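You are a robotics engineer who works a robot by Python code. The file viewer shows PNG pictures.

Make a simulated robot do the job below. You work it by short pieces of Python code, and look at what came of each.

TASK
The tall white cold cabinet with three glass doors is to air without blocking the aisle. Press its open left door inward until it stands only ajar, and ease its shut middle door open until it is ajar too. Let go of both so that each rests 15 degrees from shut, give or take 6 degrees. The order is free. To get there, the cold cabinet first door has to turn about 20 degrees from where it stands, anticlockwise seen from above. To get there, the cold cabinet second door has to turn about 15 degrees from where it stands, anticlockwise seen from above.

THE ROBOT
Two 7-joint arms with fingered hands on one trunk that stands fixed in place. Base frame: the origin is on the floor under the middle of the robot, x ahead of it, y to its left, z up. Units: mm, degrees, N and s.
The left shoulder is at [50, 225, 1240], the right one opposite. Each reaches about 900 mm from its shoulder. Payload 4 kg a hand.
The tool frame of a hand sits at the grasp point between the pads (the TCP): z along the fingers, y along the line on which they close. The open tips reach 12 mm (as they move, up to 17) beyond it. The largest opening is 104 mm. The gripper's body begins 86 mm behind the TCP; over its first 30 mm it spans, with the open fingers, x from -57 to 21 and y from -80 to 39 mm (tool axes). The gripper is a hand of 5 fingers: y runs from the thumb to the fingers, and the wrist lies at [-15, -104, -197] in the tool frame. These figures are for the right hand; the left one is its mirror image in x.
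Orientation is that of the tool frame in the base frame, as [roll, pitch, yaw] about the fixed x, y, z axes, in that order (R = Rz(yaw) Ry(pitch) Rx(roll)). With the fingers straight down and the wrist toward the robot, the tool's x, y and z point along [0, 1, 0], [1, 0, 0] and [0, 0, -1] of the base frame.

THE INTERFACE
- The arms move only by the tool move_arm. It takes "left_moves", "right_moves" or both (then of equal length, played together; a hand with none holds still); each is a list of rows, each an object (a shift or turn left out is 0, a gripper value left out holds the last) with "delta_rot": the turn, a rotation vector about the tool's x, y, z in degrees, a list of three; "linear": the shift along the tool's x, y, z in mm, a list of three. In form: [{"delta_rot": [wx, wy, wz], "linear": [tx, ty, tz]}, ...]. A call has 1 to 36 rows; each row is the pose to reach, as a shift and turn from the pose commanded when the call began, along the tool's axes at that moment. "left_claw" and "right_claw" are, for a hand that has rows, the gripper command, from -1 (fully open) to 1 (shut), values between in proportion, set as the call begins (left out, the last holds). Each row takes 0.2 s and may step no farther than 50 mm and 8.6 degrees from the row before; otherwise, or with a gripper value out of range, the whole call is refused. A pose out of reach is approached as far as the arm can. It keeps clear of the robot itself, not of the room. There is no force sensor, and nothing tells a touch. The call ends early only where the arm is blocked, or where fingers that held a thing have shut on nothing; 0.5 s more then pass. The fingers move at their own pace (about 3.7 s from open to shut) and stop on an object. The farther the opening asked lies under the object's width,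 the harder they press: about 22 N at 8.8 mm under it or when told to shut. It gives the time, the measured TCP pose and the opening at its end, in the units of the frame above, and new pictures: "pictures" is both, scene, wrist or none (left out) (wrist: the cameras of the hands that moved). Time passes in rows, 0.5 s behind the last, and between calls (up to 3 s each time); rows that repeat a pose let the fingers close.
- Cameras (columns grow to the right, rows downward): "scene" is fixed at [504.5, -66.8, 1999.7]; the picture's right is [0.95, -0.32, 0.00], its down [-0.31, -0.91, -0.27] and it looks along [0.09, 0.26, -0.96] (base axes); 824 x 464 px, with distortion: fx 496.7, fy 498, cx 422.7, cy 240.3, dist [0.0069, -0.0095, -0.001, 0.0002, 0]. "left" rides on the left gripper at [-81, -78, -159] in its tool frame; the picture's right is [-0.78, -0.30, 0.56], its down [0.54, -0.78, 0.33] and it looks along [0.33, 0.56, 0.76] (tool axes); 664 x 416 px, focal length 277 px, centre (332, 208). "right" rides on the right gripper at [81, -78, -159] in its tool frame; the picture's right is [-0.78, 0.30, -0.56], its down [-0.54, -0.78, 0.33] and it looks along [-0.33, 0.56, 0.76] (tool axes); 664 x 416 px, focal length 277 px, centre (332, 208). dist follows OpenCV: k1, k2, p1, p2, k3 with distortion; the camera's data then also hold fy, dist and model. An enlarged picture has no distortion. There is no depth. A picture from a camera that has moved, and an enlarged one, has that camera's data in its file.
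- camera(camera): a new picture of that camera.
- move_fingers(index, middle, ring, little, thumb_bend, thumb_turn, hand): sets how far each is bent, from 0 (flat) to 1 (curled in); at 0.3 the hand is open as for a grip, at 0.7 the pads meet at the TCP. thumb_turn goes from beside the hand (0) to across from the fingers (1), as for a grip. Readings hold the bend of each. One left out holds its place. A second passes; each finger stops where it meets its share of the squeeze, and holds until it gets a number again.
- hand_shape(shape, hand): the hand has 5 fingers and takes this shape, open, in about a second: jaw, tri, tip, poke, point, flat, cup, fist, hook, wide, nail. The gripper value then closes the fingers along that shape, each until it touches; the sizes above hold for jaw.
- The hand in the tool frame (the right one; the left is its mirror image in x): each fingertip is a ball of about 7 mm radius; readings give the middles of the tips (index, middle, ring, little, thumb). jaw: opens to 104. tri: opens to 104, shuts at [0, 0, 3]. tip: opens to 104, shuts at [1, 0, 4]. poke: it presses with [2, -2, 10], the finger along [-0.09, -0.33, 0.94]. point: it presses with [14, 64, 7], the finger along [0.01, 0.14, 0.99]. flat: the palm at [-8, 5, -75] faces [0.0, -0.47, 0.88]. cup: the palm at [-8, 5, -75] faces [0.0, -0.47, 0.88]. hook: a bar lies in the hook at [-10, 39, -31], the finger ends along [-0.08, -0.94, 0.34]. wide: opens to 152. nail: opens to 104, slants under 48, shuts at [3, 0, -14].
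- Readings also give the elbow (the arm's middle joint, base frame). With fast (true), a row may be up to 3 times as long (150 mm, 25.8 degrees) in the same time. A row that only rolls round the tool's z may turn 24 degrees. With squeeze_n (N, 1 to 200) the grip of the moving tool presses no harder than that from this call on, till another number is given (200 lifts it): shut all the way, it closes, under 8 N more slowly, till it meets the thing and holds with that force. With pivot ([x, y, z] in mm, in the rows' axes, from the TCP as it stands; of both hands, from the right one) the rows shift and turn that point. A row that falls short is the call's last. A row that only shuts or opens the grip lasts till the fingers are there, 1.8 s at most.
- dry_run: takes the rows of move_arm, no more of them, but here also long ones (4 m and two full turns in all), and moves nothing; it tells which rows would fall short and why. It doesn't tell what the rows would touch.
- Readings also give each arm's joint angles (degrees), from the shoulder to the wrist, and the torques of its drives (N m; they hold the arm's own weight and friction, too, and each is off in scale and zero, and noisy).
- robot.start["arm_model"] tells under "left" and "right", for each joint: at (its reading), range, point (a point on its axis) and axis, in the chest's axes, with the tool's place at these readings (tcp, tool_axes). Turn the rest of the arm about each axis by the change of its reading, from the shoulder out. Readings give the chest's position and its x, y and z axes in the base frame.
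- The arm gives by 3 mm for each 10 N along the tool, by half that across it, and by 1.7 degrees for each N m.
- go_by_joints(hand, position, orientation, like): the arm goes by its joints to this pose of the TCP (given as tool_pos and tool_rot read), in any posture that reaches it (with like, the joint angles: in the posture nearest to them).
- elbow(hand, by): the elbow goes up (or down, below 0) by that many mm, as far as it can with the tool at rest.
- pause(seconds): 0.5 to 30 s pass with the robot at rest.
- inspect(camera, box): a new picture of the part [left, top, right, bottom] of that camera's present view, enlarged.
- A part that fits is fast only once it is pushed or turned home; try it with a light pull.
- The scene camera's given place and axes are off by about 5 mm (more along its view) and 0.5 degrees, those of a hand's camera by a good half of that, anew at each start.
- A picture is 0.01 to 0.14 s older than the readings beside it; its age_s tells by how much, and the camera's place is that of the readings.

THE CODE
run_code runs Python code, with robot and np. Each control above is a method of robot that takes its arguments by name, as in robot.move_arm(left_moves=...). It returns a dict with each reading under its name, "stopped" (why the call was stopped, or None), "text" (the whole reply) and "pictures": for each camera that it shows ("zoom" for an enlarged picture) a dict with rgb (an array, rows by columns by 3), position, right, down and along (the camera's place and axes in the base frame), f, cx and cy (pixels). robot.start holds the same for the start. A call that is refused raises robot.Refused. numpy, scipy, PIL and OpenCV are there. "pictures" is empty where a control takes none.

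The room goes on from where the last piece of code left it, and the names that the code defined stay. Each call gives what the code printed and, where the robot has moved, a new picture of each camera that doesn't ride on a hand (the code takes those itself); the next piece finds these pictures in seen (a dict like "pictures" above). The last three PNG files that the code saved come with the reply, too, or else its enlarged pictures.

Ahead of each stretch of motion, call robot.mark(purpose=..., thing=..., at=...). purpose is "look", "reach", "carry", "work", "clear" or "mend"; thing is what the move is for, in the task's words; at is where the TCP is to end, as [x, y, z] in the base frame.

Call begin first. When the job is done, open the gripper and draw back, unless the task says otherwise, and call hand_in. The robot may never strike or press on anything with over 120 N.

Request:
begin()

```text
The code runs in /workdir/runs/start0.
time_s: 0.0
left_tool_pos: [406.3, 321.8, 1243.3]
left_tool_rot: [-180.0, 0.0, 109.9]
left_width: 103.3
left_shape: jaw
left_bend: [0.3, 0.3, 0.3, 0.3, 0.3, 0.97]
left_fingertips: [[-5.6, 57.9, 3.3], [10.6, 58.8, 3.6], [28.0, 60.2, 0.5], [43.1, 56.9, -19.1], [-0.5, -58.8, 1.7]]
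left_joint angles: [-4.3, 114.7, 35.2, 128.5, 93.5, -82.3, 69.7]
left_joint torques: [6.18, 8.14, 5.56, -5.47, -0.44, 0.21, 0.13]
left_elbow: [76.5, 535.4, 1395.3]
right_tool_pos: [604.0, -0.1, 1272.2]
right_tool_rot: [-179.9, 0.0, 109.7]
right_width: 103.5
right_shape: jaw
right_bend: [0.3, 0.3, 0.3, 0.3, 0.3, 0.97]
right_fingertips: [[5.9, 57.3, 3.4], [-10.4, 58.2, 4.0], [-27.6, 58.9, 0.0], [-43.9, 57.3, -18.8], [-0.4, -59.2, 1.5]]
right_joint angles: [93.1, 12.7, -53.4, 80.7, 59.7, -99.5, 37.0]
right_joint torques: [19.83, -0.22, 8.6, -0.49, -0.25, 0.63, 0.26]
right_elbow: [393.5, -283.1, 1272.0]
chest position: [1.0, 0.2, 1239.3]
chest axes: [[1.0, 0.0, 0.0], [0.0, 1.0, 0.0], [0.0, 0.0, 1.0]]
at 0 s; pictures: scene
```

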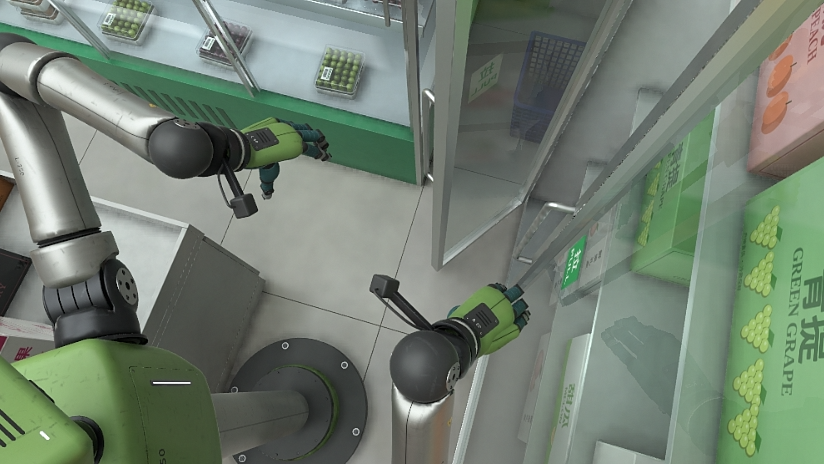

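```python
from PIL import Image
import json
print(robot.start.keys())
print(robot.start['arm_model'])
P={}
for c in ['scene','left','right']:
    r=robot.camera(camera=c)
    p=r['pictures'][c]; P[c]=p
    print(c,{k:v for k,v in p.items() if k!='rgb'})
    im=Image.fromarray(p['rgb']); im=im.resize((im.width*2,im.height*2),Image.LANCZOS); im.save(c+'.png')
```

```text
dict_keys(['stopped', 'text', 'time_s', 'left_tool_pos', 'left_tool_rot', 'left_width', 'left_shape', 'left_bend', 'left_fingertips', 'left_joint angles', 'left_joint torques', 'left_elbow', 'right_tool_pos', 'right_tool_rot', 'right_width', 'right_shape', 'right_bend', 'right_fingertips', 'right_joint angles', 'right_joint torques', 'right_elbow', 'chest position', 'chest axes', 'pictures', 'arm_model'])
{'left': {'at': [-4.29, 114.75, 35.16, 128.45, 93.49, -82.32, 69.69], 'range': [[-66.0, 170.0], [-23.0, 147.0], [-147.0, 147.0], [2.0, 144.0], [-164.0, 164.0], [-115.0, 115.0], [-172.0, 172.0]], 'point': [[50.0, 155.0, 0.0], [50.0, 225.0, 0.0], [53.3, 320.4, 43.8], [78.1, 538.0, 155.3], [157.8, 469.7, 178.2], [303.6, 300.6, 200.9], [334.7, 311.8, 157.0]], 'axis': [[0.0, -1.0, 0.0], [0.9972, 0.0, -0.0748], [-0.0313, -0.9081, -0.4175], [0.5187, 0.3423, -0.7835], [-0.6496, 0.7535, -0.1009], [-0.5864, -0.5811, -0.5643], [-0.5664, -0.204, 0.7985]], 'slides': [False, False, False, False, False, False, False], 'tcp': [407.0, 321.9, 3.7], 'tool_axes': [[-0.3396, 0.9406, -0.0006], [0.9406, 0.3396, 0.0002], [0.0004, -0.0005, -1.0]]}, 'right': {'at': [93.12, 12.69, -53.44, 80.72, 59.74, -99.45, 37.02], 'range': [[-66.0, 170.0], [-23.0, 147.0], [-147.0, 147.0], [2.0, 144.0], [-164.0, 164.0], [-115.0, 115.0], [-172.0, 172.0]], 'point': [[50.0, -155.0, 0.0], [50.0, -225.0, 0.0], [152.3, -248.1, 5.6], [393.8, -286.2, 30.7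], [444.2, -215.1, 93.7], [511.3, -49.6, 229.4], [542.4, -38.4, 185.5]], 'axis': [[0.0, -1.0, 0.0], [0.0544, 0.0, -0.9985], [0.9741, -0.2196, 0.0531], [-0.1743, -0.5812, 0.7949], [0.299, 0.7379, 0.6051], [0.7225, -0.5892, 0.3616], [0.5658, 0.2034, -0.799]], 'slides': [False, False, False, False, False, False, False], 'tcp': [604.3, -0.1, 32.1], 'tool_axes': [[-0.3377, 0.9413, 0.0005], [0.9413, 0.3377, -0.0007], [-0.0008, 0.0003, -1.0]]}}
scene {'position': array([ 504.5,  -66.8, 1999.7]), 'right': array([ 0.9482, -0.3176,  0.    ]), 'down': array([-0.3054, -0.9117, -0.2749]), 'along': array([ 0.0873,  0.2607, -0.9615]), 'f': 496.7, 'cx': 422.7, 'cy': 240.3, 'fy': 498.0, 'dist': array([ 0.0069, -0.0095, -0.001 ,  0.0002,  0.    ]), 'model': 'radial', 'age_s': 0.125}
left {'position': array([ 361.5,  219.1, 1403.9]), 'right': array([-0.0139, -0.8308, -0.5564]), 'down': array([-0.9128,  0.2377, -0.332 ]), 'along': array([ 0.4081,  0.5033, -0.7617]), 'f': 276.8, 'cx': 332.0, 'cy': 208.0, 'age_s': 0.017}
right {'position': array([ 504.3,   50.4, 1432. ]), 'right': array([ 0.5407, -0.6297,  0.5578]), 'down': array([-0.5497, -0.7664, -0.3324]), 'along': array([ 0.6369, -0.1269, -0.7605]), 'f': 276.8, 'cx': 332.0, 'cy': 208.0, 'age_s': 0.022}
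at 0 s; pictures: scene.png, left.png, right.png
```

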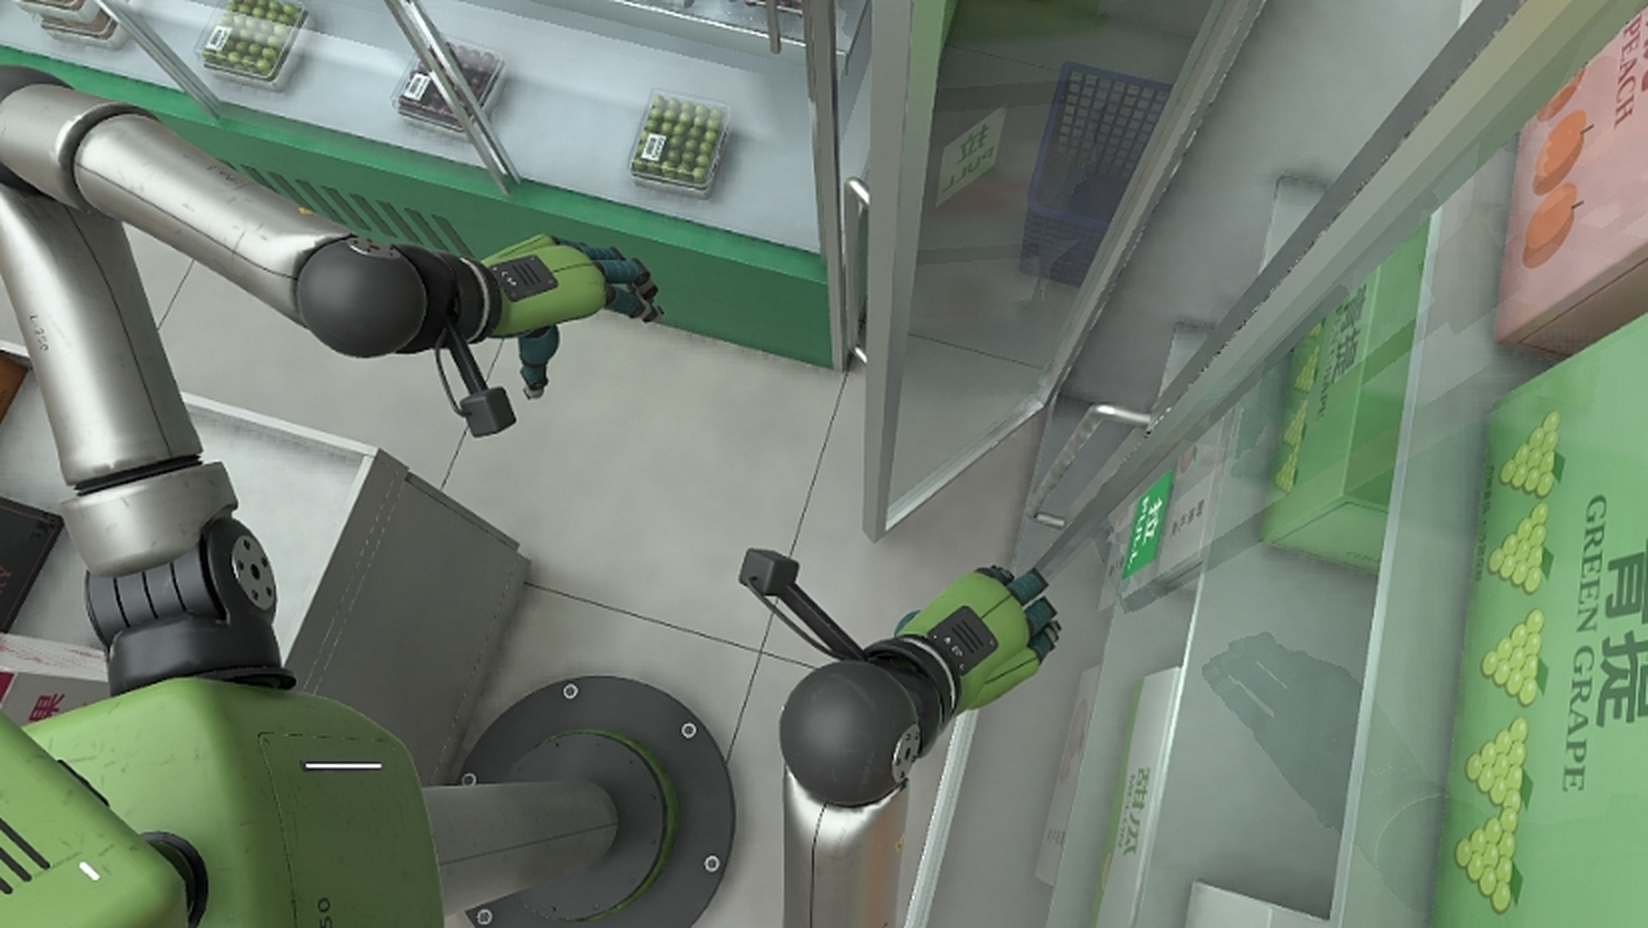

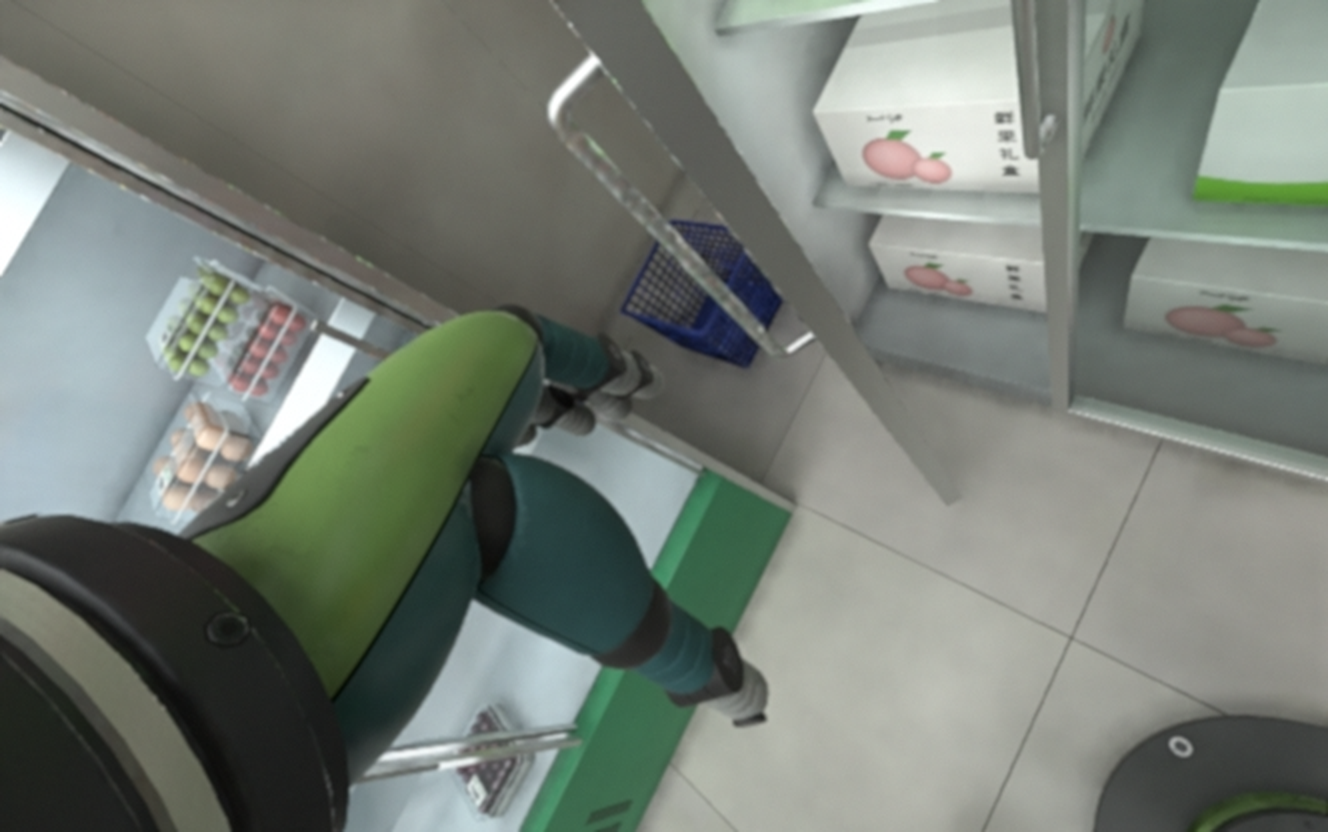

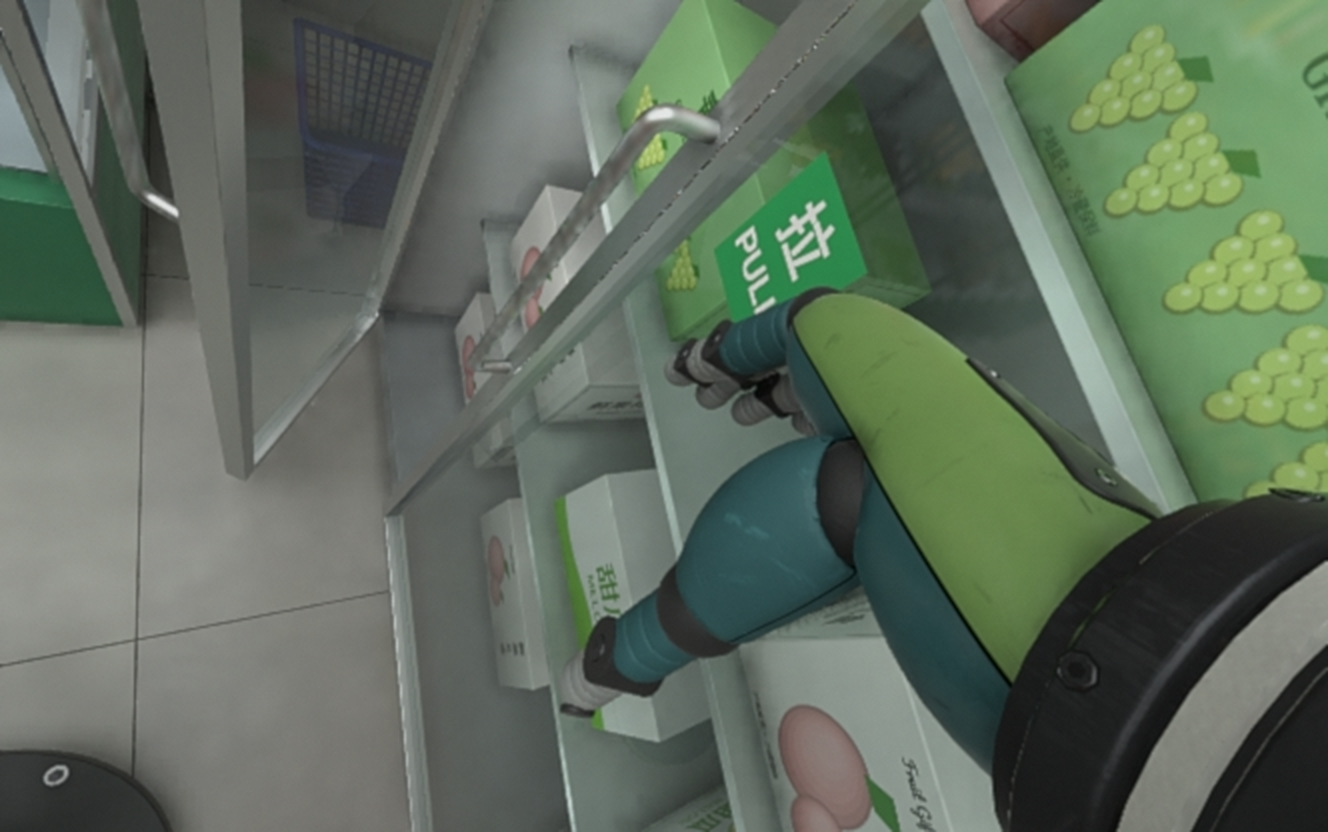

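```python
import cv2
def ray(p,u,v):
    if 'dist' in p and p.get('dist') is not None:
        K=np.array([[p['f'],0,p['cx']],[0,p.get('fy',p['f']),p['cy']],[0,0,1]])
        x,y=cv2.undistortPoints(np.array([[[u,v]]],float),K,np.array(p['dist'],float))[0,0]
    else:
        x=(u-p['cx'])/p['f']; y=(v-p['cy'])/p.get('fy',p['f'])
    d=np.array(p['along'])+x*np.array(p['right'])+y*np.array(p['down'])
    return np.array(p['position'],float),d/np.linalg.norm(d)
def proj(p,X):
    X=np.atleast_2d(X)-p['position']
    z=X@p['along']; x=X@p['right']/z; y=X@p['down']/z
    if 'dist' in p and p.get('dist') is not None:
        k1,k2,p1,p2,k3=p['dist']; r2=x*x+y*y; s=1+k1*r2+k2*r2**2+k3*r2**3
        x,y=x*s+2*p1*x*y+p2*(r2+2*x*x), y*s+p1*(r2+2*y*y)+2*p2*x*y
    return np.c_[p['cx']+p['f']*x,p['cy']+p.get('fy',p['f'])*y]
def tri(rays):
    A=np.zeros((3,3));b=np.zeros(3)
    for o,d in rays:
        M=np.eye(3)-np.outer(d,d);A+=M;b+=M@o
    X=np.linalg.solve(A,b)
    return X,[float(np.linalg.norm(np.cross(X-o,d)).round(1)) for o,d in rays]
def atz(r,z):
    o,d=r; return o+d*(z-o[2])/d[2]
np.set_printoptions(precision=1,suppress=True)
def R2(c,u,v): return ray(P[c],u/2-.25,v/2-.25)
print('door1 bottom corner',tri([R2('scene',877,541),R2('left',952,504),R2('right',245,479)]))
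print('h1 bottom base',tri([R2('scene',866,358),R2('left',810,338),R2('right',178,214)]))
print('h1 top base',tri([R2('scene',868,200),R2('left',597,62)]))
print('h1 top corner',tri([R2('scene',853,185),R2('left',556,108)]))
print('h1 bottom corner',tri([R2('scene',853,347),R2('left',780,352),R2('right',143,192)]))
print('h2 top base',tri([R2('scene',1148,420),R2('right',715,131)]))
print('h2 top corner',tri([R2('scene',1098,411),R2('right',655,117)]))
print('h2 bottom base',tri([R2('scene',1063,522),R2('right',510,367),R2('left',1050,125)]))
print('h2 bottom corner',tri([R2('scene',1033,516),R2('right',475,367),R2('left',1033,152)]))
print('door1 hinge bottom',tri([R2('scene',1045,405),R2('right',378,316)]))
print('door2 free bottom',tri([R2('left',1060,411),R2('right',388,516)]))
Z={}
for n,c,b in [('a','scene',[400,60,600,300]),('b','right',[0,0,400,280]),('c','left',[250,0,664,280])]:
    r=robot.inspect(camera=c,box=b); Z[n]=r['pictures']['zoom']; print({k:v for k,v in Z[n].items() if k!='rgb'},Z[n]['rgb'].shape)
    Image.fromarray(Z[n]['rgb']).save(n+'.png')
```

```text
door1 bottom corner (array([ 714.1,  369. , -106.9]), [13.9, 1.1, 13.7])
h1 bottom base (array([669.3, 365.1, 916.2]), [4.9, 5.4, 6.9])
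h1 top base (array([ 668.2,  360.4, 1256.2]), [1.9, 1.9])
h1 top corner (array([ 661.2,  388.7, 1250.1]), [4.3, 4.3])
h1 bottom corner (array([660.4, 390.2, 917.4]), [10.4, 4.8, 6.3])
h2 top base (array([ 812.8,  111.5, 1260.1]), [6.0, 6.0])
h2 top corner (array([ 779.2,  132.4, 1256.3]), [6.5, 6.5])
h2 bottom base (array([826.8, 114.6, 891.2]), [6.1, 7.9, 2.4])
h2 bottom corner (array([794.6, 133.6, 897.8]), [8.6, 7.8, 1.1])
door1 hinge bottom (array([1068.3,  451. ,  220.7]), [14.1, 14.1])
door2 free bottom (array([839.8, 111.9,  50.7]), [1.9, 1.9])
{'position': array([ 504.5,  -66.8, 1999.7]), 'right': array([ 0.9, -0.3,  0. ]), 'down': array([-0.3, -0.9, -0.3]), 'along': array([ 0.1,  0.3, -1. ]), 'f': 955.6, 'cx': 263.3, 'cy': 345.2, 'age_s': 0.125} (460, 824, 3)
{'position': array([ 504.3,   50.4, 1432. ]), 'right': array([ 0.5, -0.6,  0.6]), 'down': array([-0.5, -0.8, -0.3]), 'along': array([ 0.6, -0.1, -0.8]), 'f': 411.2, 'cx': 493.3, 'cy': 309.0, 'age_s': 0.022} (416, 664, 3)
{'position': array([ 361.5,  219.1, 1403.9]), 'right': array([-0. , -0.8, -0.6]), 'down': array([-0.9,  0.2, -0.3]), 'along': array([ 0.4,  0.5, -0.8]), 'f': 411.2, 'cx': 170.7, 'cy': 309.0, 'age_s': 0.017} (416, 664, 3)
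at 0 s; pictures: a.png, b.png, c.png
```

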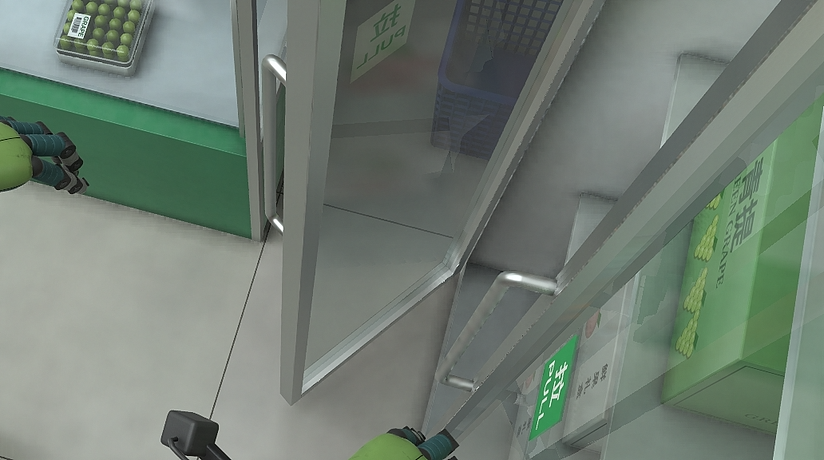

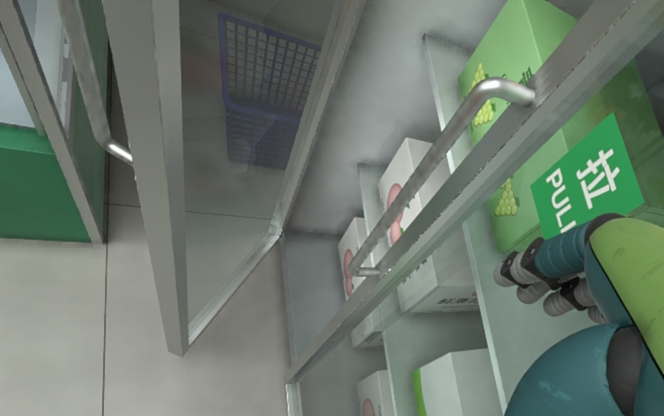

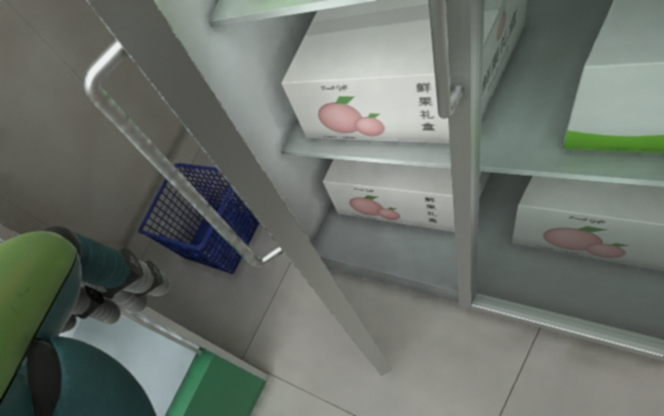

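```python
def zoom(n,c,b,scale=1):
    r=robot.inspect(camera=c,box=b); Z[n]=r['pictures']['zoom']
    im=Image.fromarray(Z[n]['rgb'])
    if scale!=1: im=im.resize((int(im.width*scale),int(im.height*scale)),Image.LANCZOS)
    im.save(n+'.png')
zoom('d','scene',[480,190,620,280]); zoom('e','scene',[360,80,560,192]); zoom('f','scene',[400,300,690,464])
```

```text
at 0 s; pictures: d.png, e.png, f.png
```

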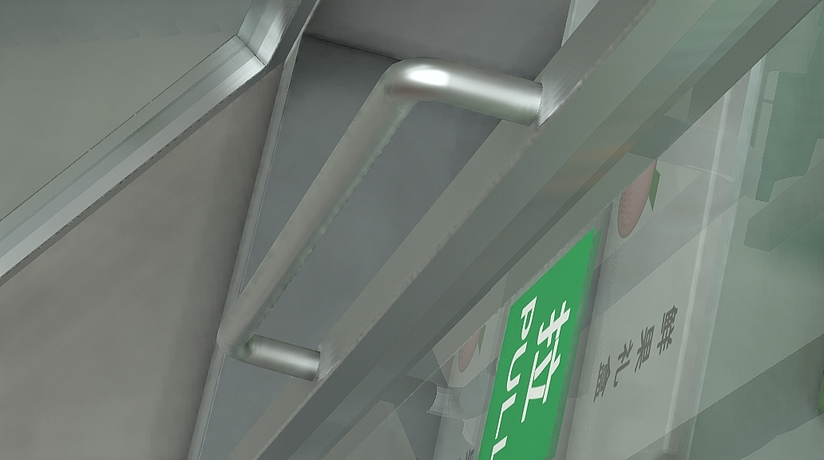

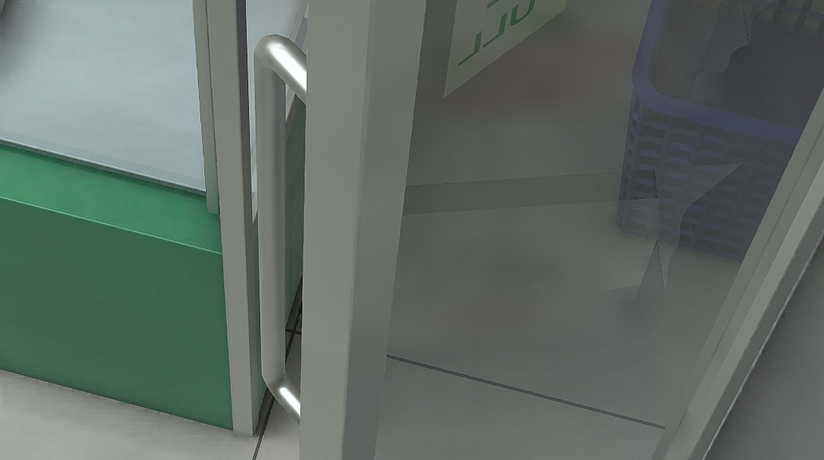

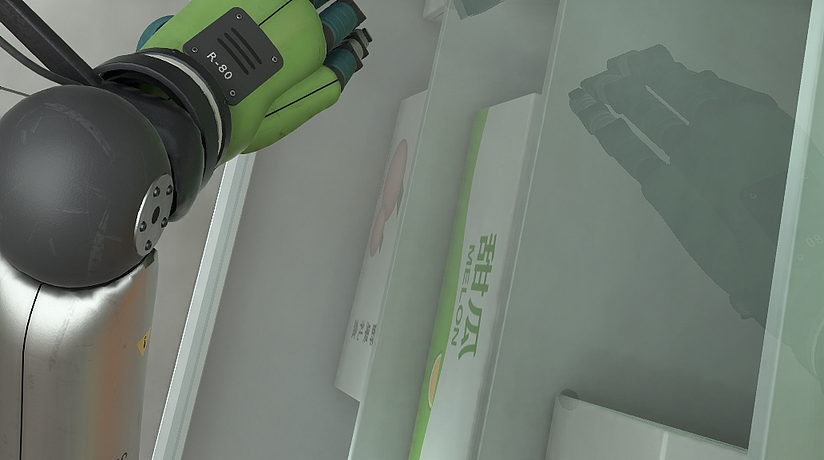

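```python
zoom('g','right',[190,40,446,200],2); zoom('h','right',[0,140,320,340],2); zoom('i','left',[376,160,664,340],2)
```

```text
at 0 s; pictures: g.png, h.png, i.png
```

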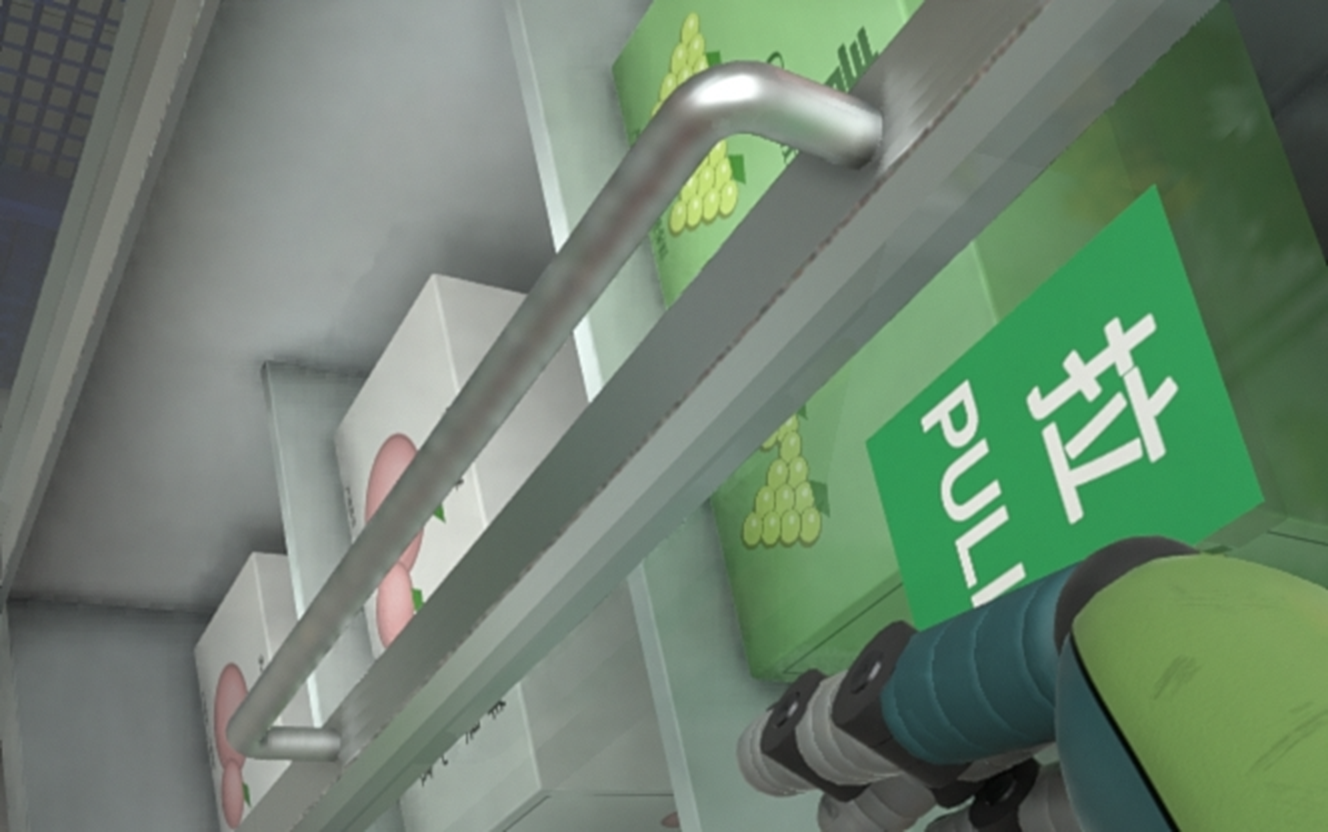

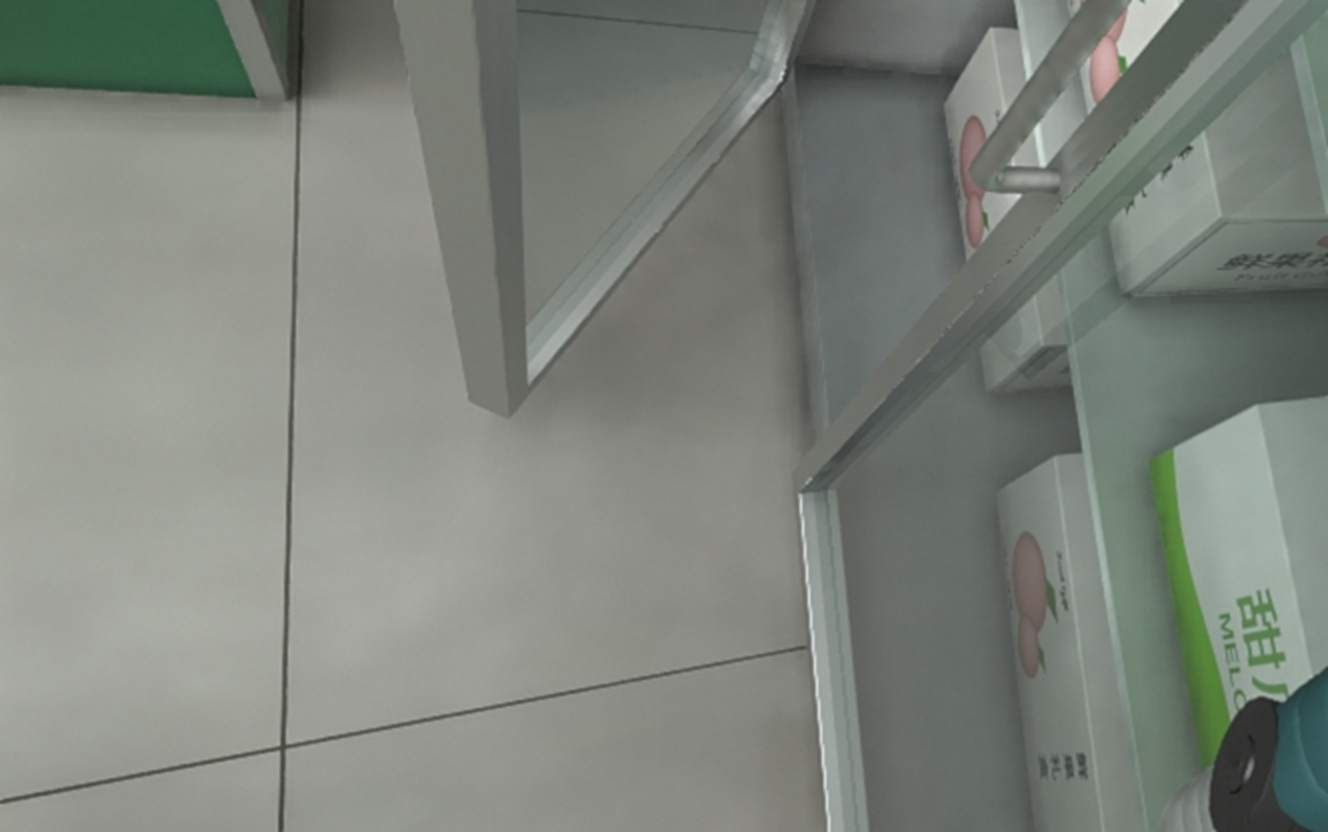

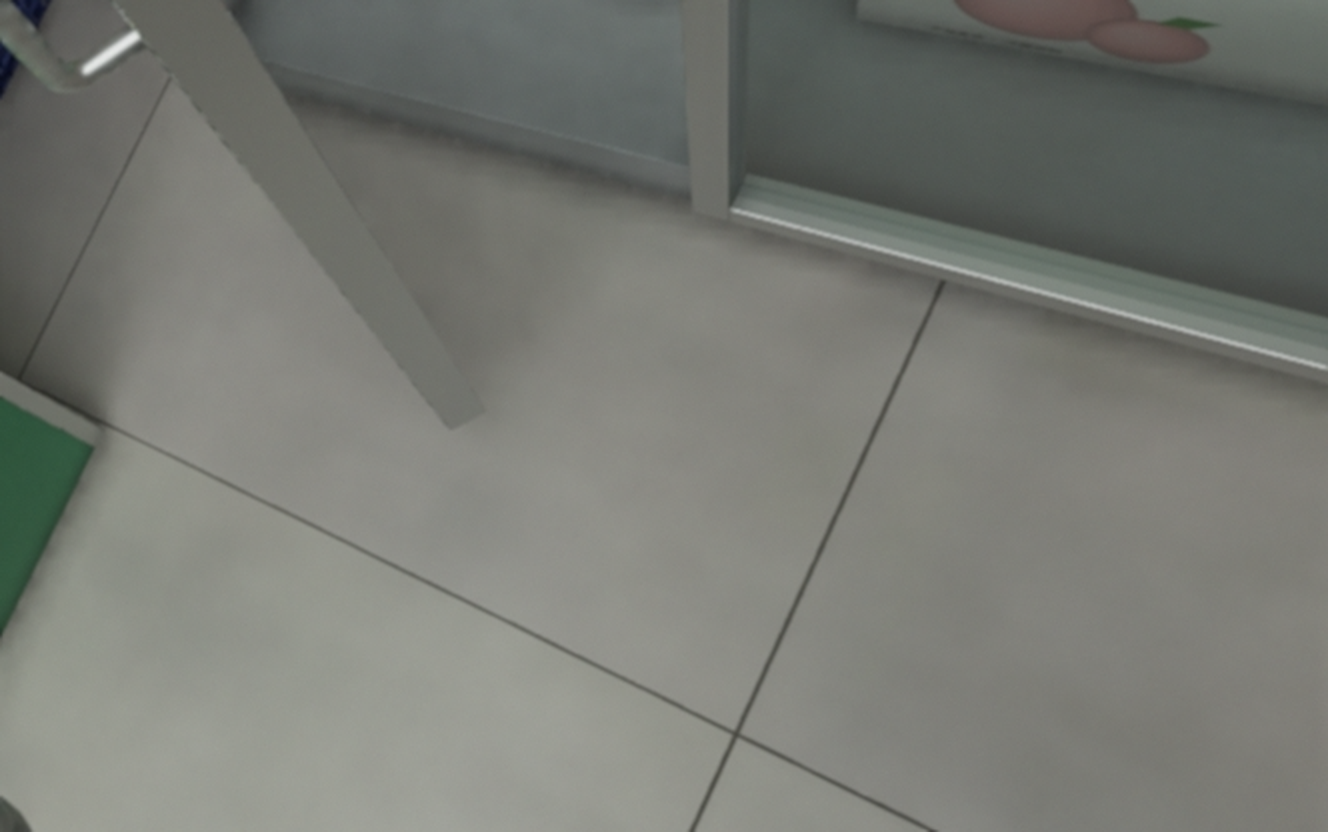

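```python
zoom('j','scene',[300,175,590,338],2); zoom('k','left',[260,0,564,190],2); zoom('l','scene',[190,320,446,464],2)
```

```text
at 0 s; pictures: j.png, k.png, l.png
```

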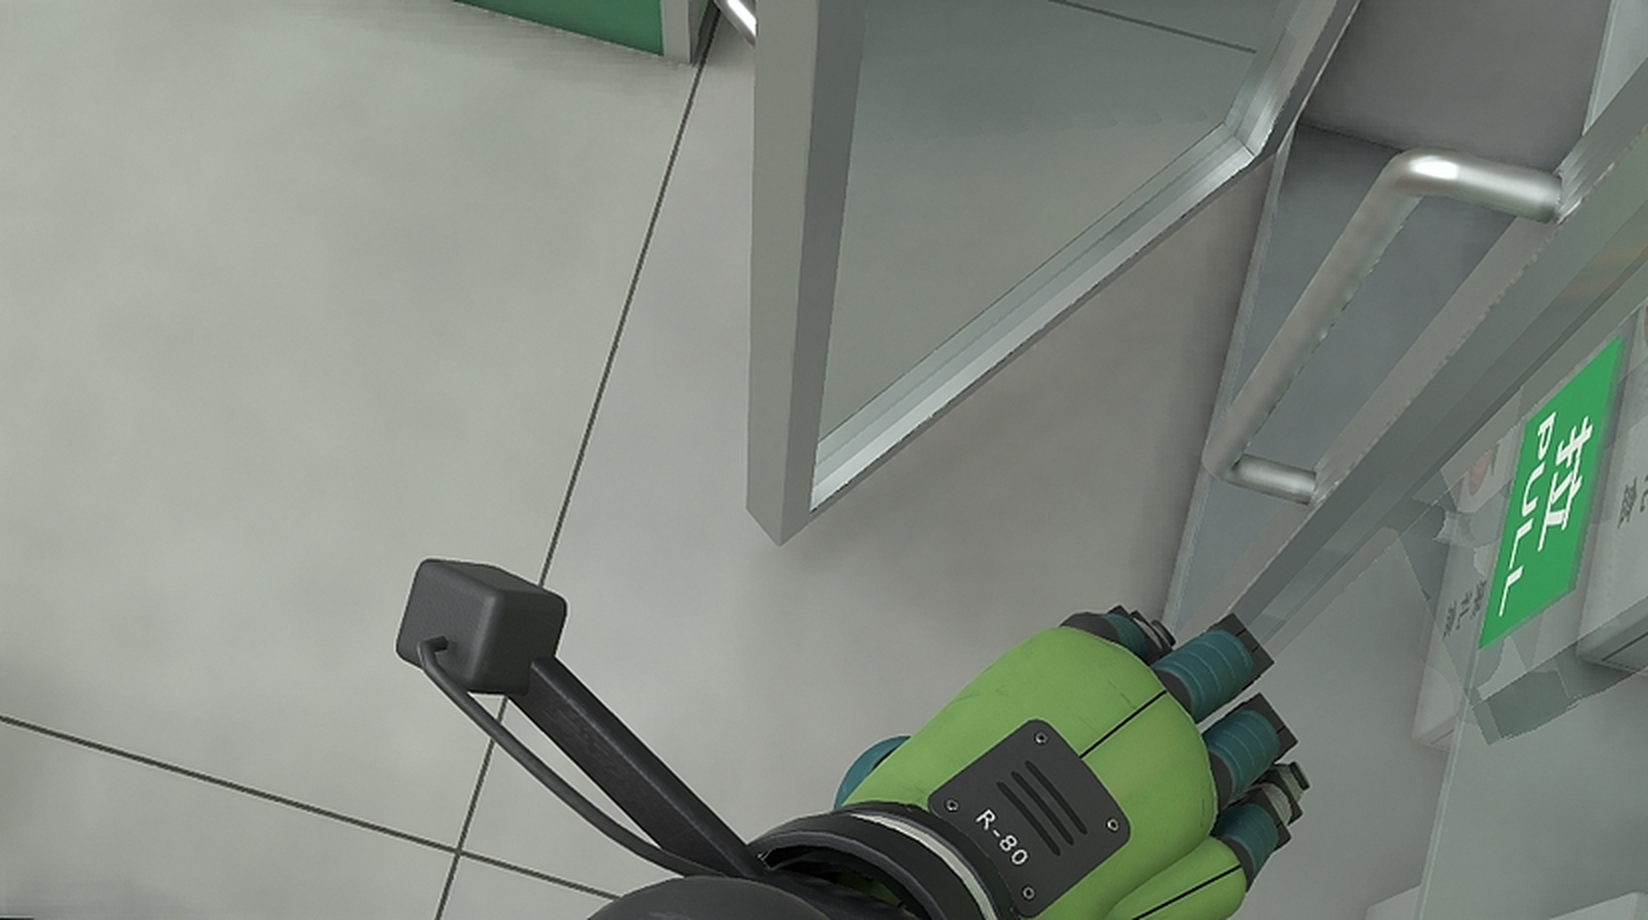

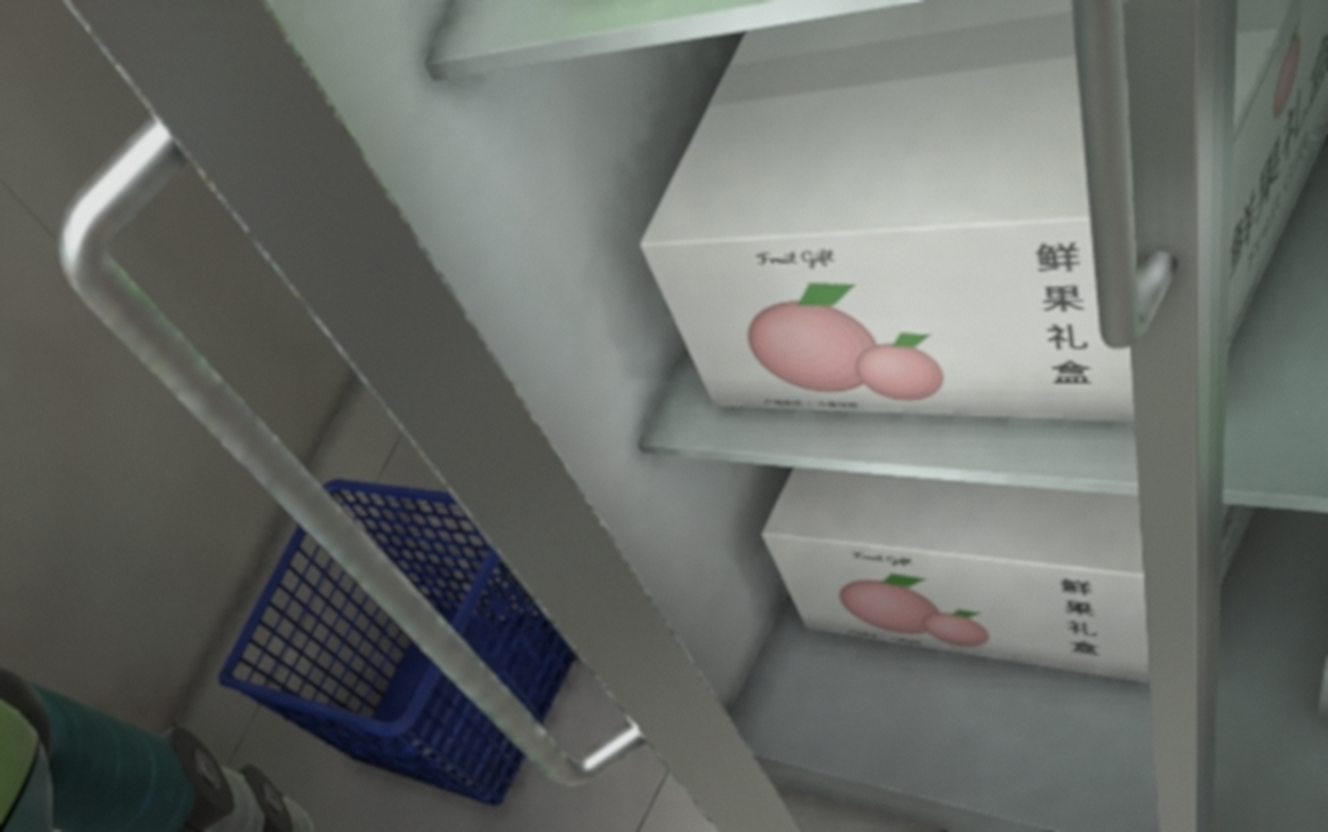

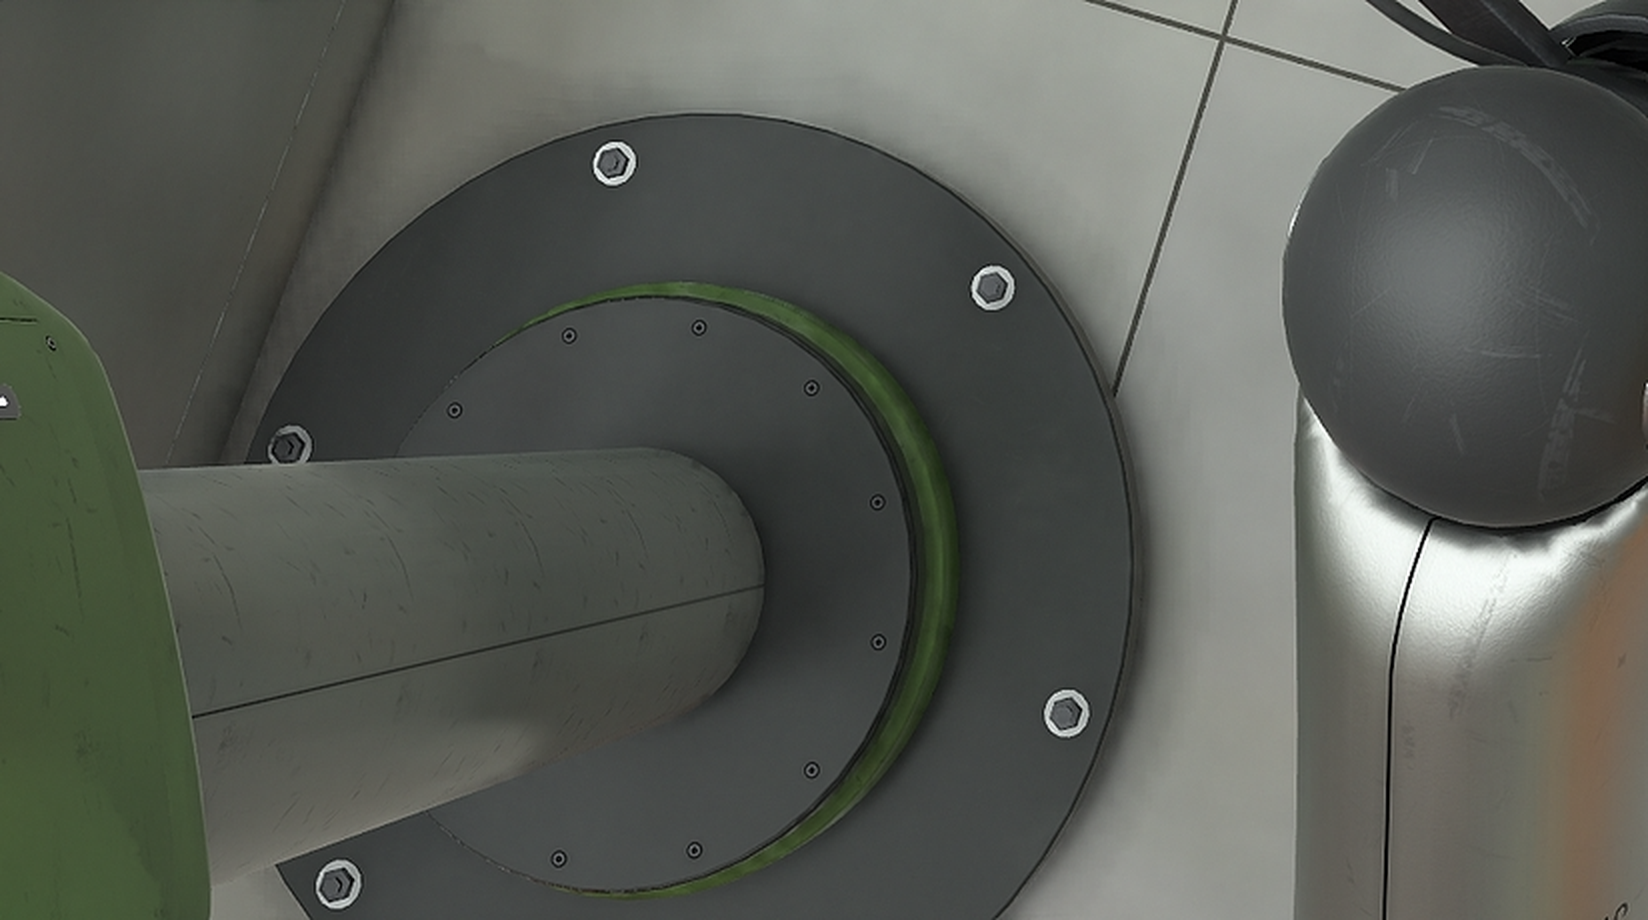

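```python
from scipy.optimize import least_squares
from scipy.spatial.transform import Rotation as Rot
Z['S']=P['scene'];Z['L']=P['left'];Z['R']=P['right']
camof=dict(a='s',d='s',e='s',f='s',j='s',l='s',S='s',b='r',g='r',h='r',R='r',c='l',i='l',k='l',L='l')
sc=dict(g=2,h=2,i=2,j=2,k=2,l=2,S=2,L=2,R=2)
def rr(n,u,v):
    s=sc.get(n,1); return (camof[n],)+ray(Z[n],(u+.5)/s-.5,(v+.5)/s-.5)
pts={'T1':[('j',459,852),('h',283,747),('i',737,735)],
'G':[('j',691,64),('h',288,99)],'G2':[('j',663,55),('h',256,97),('i',94,447)],
'D1i':[('j',780,546),('h',509,418),('i',485,409)],'D1o':[('j',747,508),('h',470,400),('i',450,430)],
'B0':[('l',290,446)],'B1':[('l',614,163)],'B2':[('l',992,287),('L',1181,746),('R',56,775)],'B3':[('l',1066,713)],'B5':[('l',338,884)],
'H2t':[('d',535,103),('g',862,137)],'H2b':[('d',315,365),('g',333,745),('k',1160,268)],
'S1':[('d',596,229),('g',1155,184)],'S2':[('d',511,305),('g',866,441)],'S3':[('j',1574,588),('g',1265,499)],
'Sh':[('g',265,364),('k',645,447),('a',581,195)],'Bx':[('g',435,274),('k',641,245)],'Bx2':[('g',251,552),('k',763,533)],
'R2':[('h',801,493),('i',732,208)],'R1':[('j',812,511),('h',529,385)],'R1h':[('j',1253,157),('h',778,84)],'D2o':[('i',693,211),('h',793,476)]}
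vl={'H2':[('d',385,110),('d',240,325),('g',660,150),('g',255,715),('k',1100,20),('k',1117,320)],
'H1':[('e',270,90),('e',273,360),('k',120,300),('k',545,750),('b',75,20),('b',100,125)]}
hl={'F1':[('j',700,65),('j',545,575),('h',299,100),('h',283,747),('i',105,423),('i',737,735),('l',1117,390)],
'F2':[('j',0,718),('j',610,897),('h',0,801),('h',803,648),('i',943,283),('i',693,830)],
'DR2':[('h',801,495),('h',828,830),('i',735,209),('i',1325,366),('f',222,175),('f',158,450)]}
ptsr={k:[rr(*o) for o in v] for k,v in pts.items()}
vlr={k:[rr(*o) for o in v] for k,v in vl.items()}
hlr={k:[rr(*o) for o in v] for k,v in hl.items()}
edges={'D1o':[rr('j',755,60),rr('e',308,10),rr('h',398,20),rr('b',103,5),rr('k',70,5),rr('k',660,765)],'D1i':[rr('k',270,10),rr('k',780,800),rr('e',374,10),rr('j',817,20),rr('h',478,20)]}
names=list(pts)
x0=[0]*18
for k in names:
    x0+=list(tri([r[1:] for r in ptsr[k]])[0] if len(ptsr[k])>1 else atz(ptsr[k][0][1:],20))
x0+=[780,132,660,390,55,200,0]
x0=np.array(x0,float)
ci=dict(s=0,l=6,r=12)
def cor(x,r):
    c,o,d=r; i=ci[c]; return o+x[i:i+3],Rot.from_rotvec(np.radians(x[i+3:i+6])).apply(d)
sig=0.0012
def lres(o,d,X,u):
    n=np.cross(X-o,u); n/=np.linalg.norm(n); return d@n/sig
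def res(x):
    out=list(x[0:3]/5)+list(x[3:6]/.4)+list(x[6:9]/3)+list(x[9:12]/.3)+list(x[12:15]/3)+list(x[15:18]/.3)
    X={k:x[18+3*i:21+3*i] for i,k in enumerate(names)}
    h2x,h2y,h1x,h1y,ang,br,ba=x[-7:]
    for k in names:
        for r in ptsr[k]:
            o,d=cor(x,r); w=X[k]-o; out+=list(np.cross(w/np.linalg.norm(w),d)/sig)
    for k in ['T1','G','G2']: out.append(X[k][2]/1)
    for i in [0,1,2,3,5]:
        a=np.radians(ba+150-60*i); out+=list((X['B%d'%i]-[br*np.cos(a),br*np.sin(a),X['B2'][2]])/1)
    out+=list((X['H2t']-X['H2b'])[:2]/1)+list((X['S1']-X['S2'])[:2]/1)+[X['S1'][2]-X['S3'][2],X['D1i'][2]-X['D1o'][2],X['D2o'][2]-X['D1o'][2],X['R1'][2]-X['R1h'][2],X['R1'][2]-X['R2'][2]]
    up=np.array([0,0,1.])
    for k,p in [('H2',[h2x,h2y,1000]),('H1',[h1x,h1y,1000])]:
        for r in vlr[k]: out.append(lres(*cor(x,r),np.array(p),up))
    for k in edges:
        for r in edges[k]: out.append(lres(*cor(x,r),X[k],up))
    a=np.radians(ang); u=np.array([np.cos(a),np.sin(a),0]); n=np.cross(up,u)
    for r in hlr['F1']: out.append(lres(*cor(x,r),X['T1'],u))
    for r in hlr['F2']: out.append(lres(*cor(x,r),X['T1'],n))
    for r in hlr['DR2']: out.append(lres(*cor(x,r),X['R2'],u))
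    return np.array(out)
s=least_squares(res,x0,loss='soft_l1',x_scale='jac'); xb=s.x
np.set_printoptions(precision=2,suppress=True)
print(s.cost,len(s.fun),np.abs(s.fun).max()); print(xb[:18].reshape(3,6)); 
X={k:xb[18+3*i:21+3*i] for i,k in enumerate(names)}
for k in X: print(k,X[k])
print(xb[-7:]); print(s.fun[-42:])
```

```text
19.09620003375266 228 2.675137247534683
[[ 5.55  0.86  8.62  0.29  0.66  0.15]
 [-2.14  2.51  0.41 -0.18  0.01 -0.08]
 [-1.76 -5.24 -3.56 -0.22  0.31 -0.02]]
T1 [393.9  204.07   0.01]
G [739.15 723.18   0.01]
G2 [720.86 736.93   0.02]
D1i [674.83 324.45  90.12]
D1o [661.2  357.41  90.1 ]
B0 [-197.7   143.55   53.03]
B1 [ 25.34 243.01  53.06]
B2 [223.25  99.44  53.05]
B3 [ 197.79 -143.38   53.04]
B5 [-223.09  -99.57   53.03]
H2t [ 816.5   113.41 1249.84]
H2b [816.53 113.69 899.32]
S1 [ 795.71   60.53 1304.9 ]
S2 [ 795.71   60.63 1215.63]
S3 [ 757.72    3.05 1304.69]
Sh [1228.78  433.07  497.88]
Bx [1240.68  362.97  694.18]
Bx2 [1239.81  372.71  295.43]
R2 [807.34  99.1  126.93]
R1 [699.46 332.96 126.95]
R1h [1081.61  477.25  126.97]
D2o [823.45 121.58  90.07]
[783.66 136.89 659.58 399.07  55.63 244.33  -5.96]
[ 0.48  0.33 -1.83  1.14  0.8  -0.44 -0.15 -0.32 -0.07  0.06  1.2  -0.75
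 -0.03  0.31 -0.14 -0.17  0.6  -2.68  0.08 -0.46 -0.19 -0.5   0.71 -0.16
  0.29 -0.17  0.06 -0.04 -0.13  0.31  0.59  0.03  0.25 -0.12 -0.08 -0.37
  0.33 -0.74 -0.16  0.01 -0.99  1.4 ]
at 0 s; pictures: none, as the robot has not moved
```

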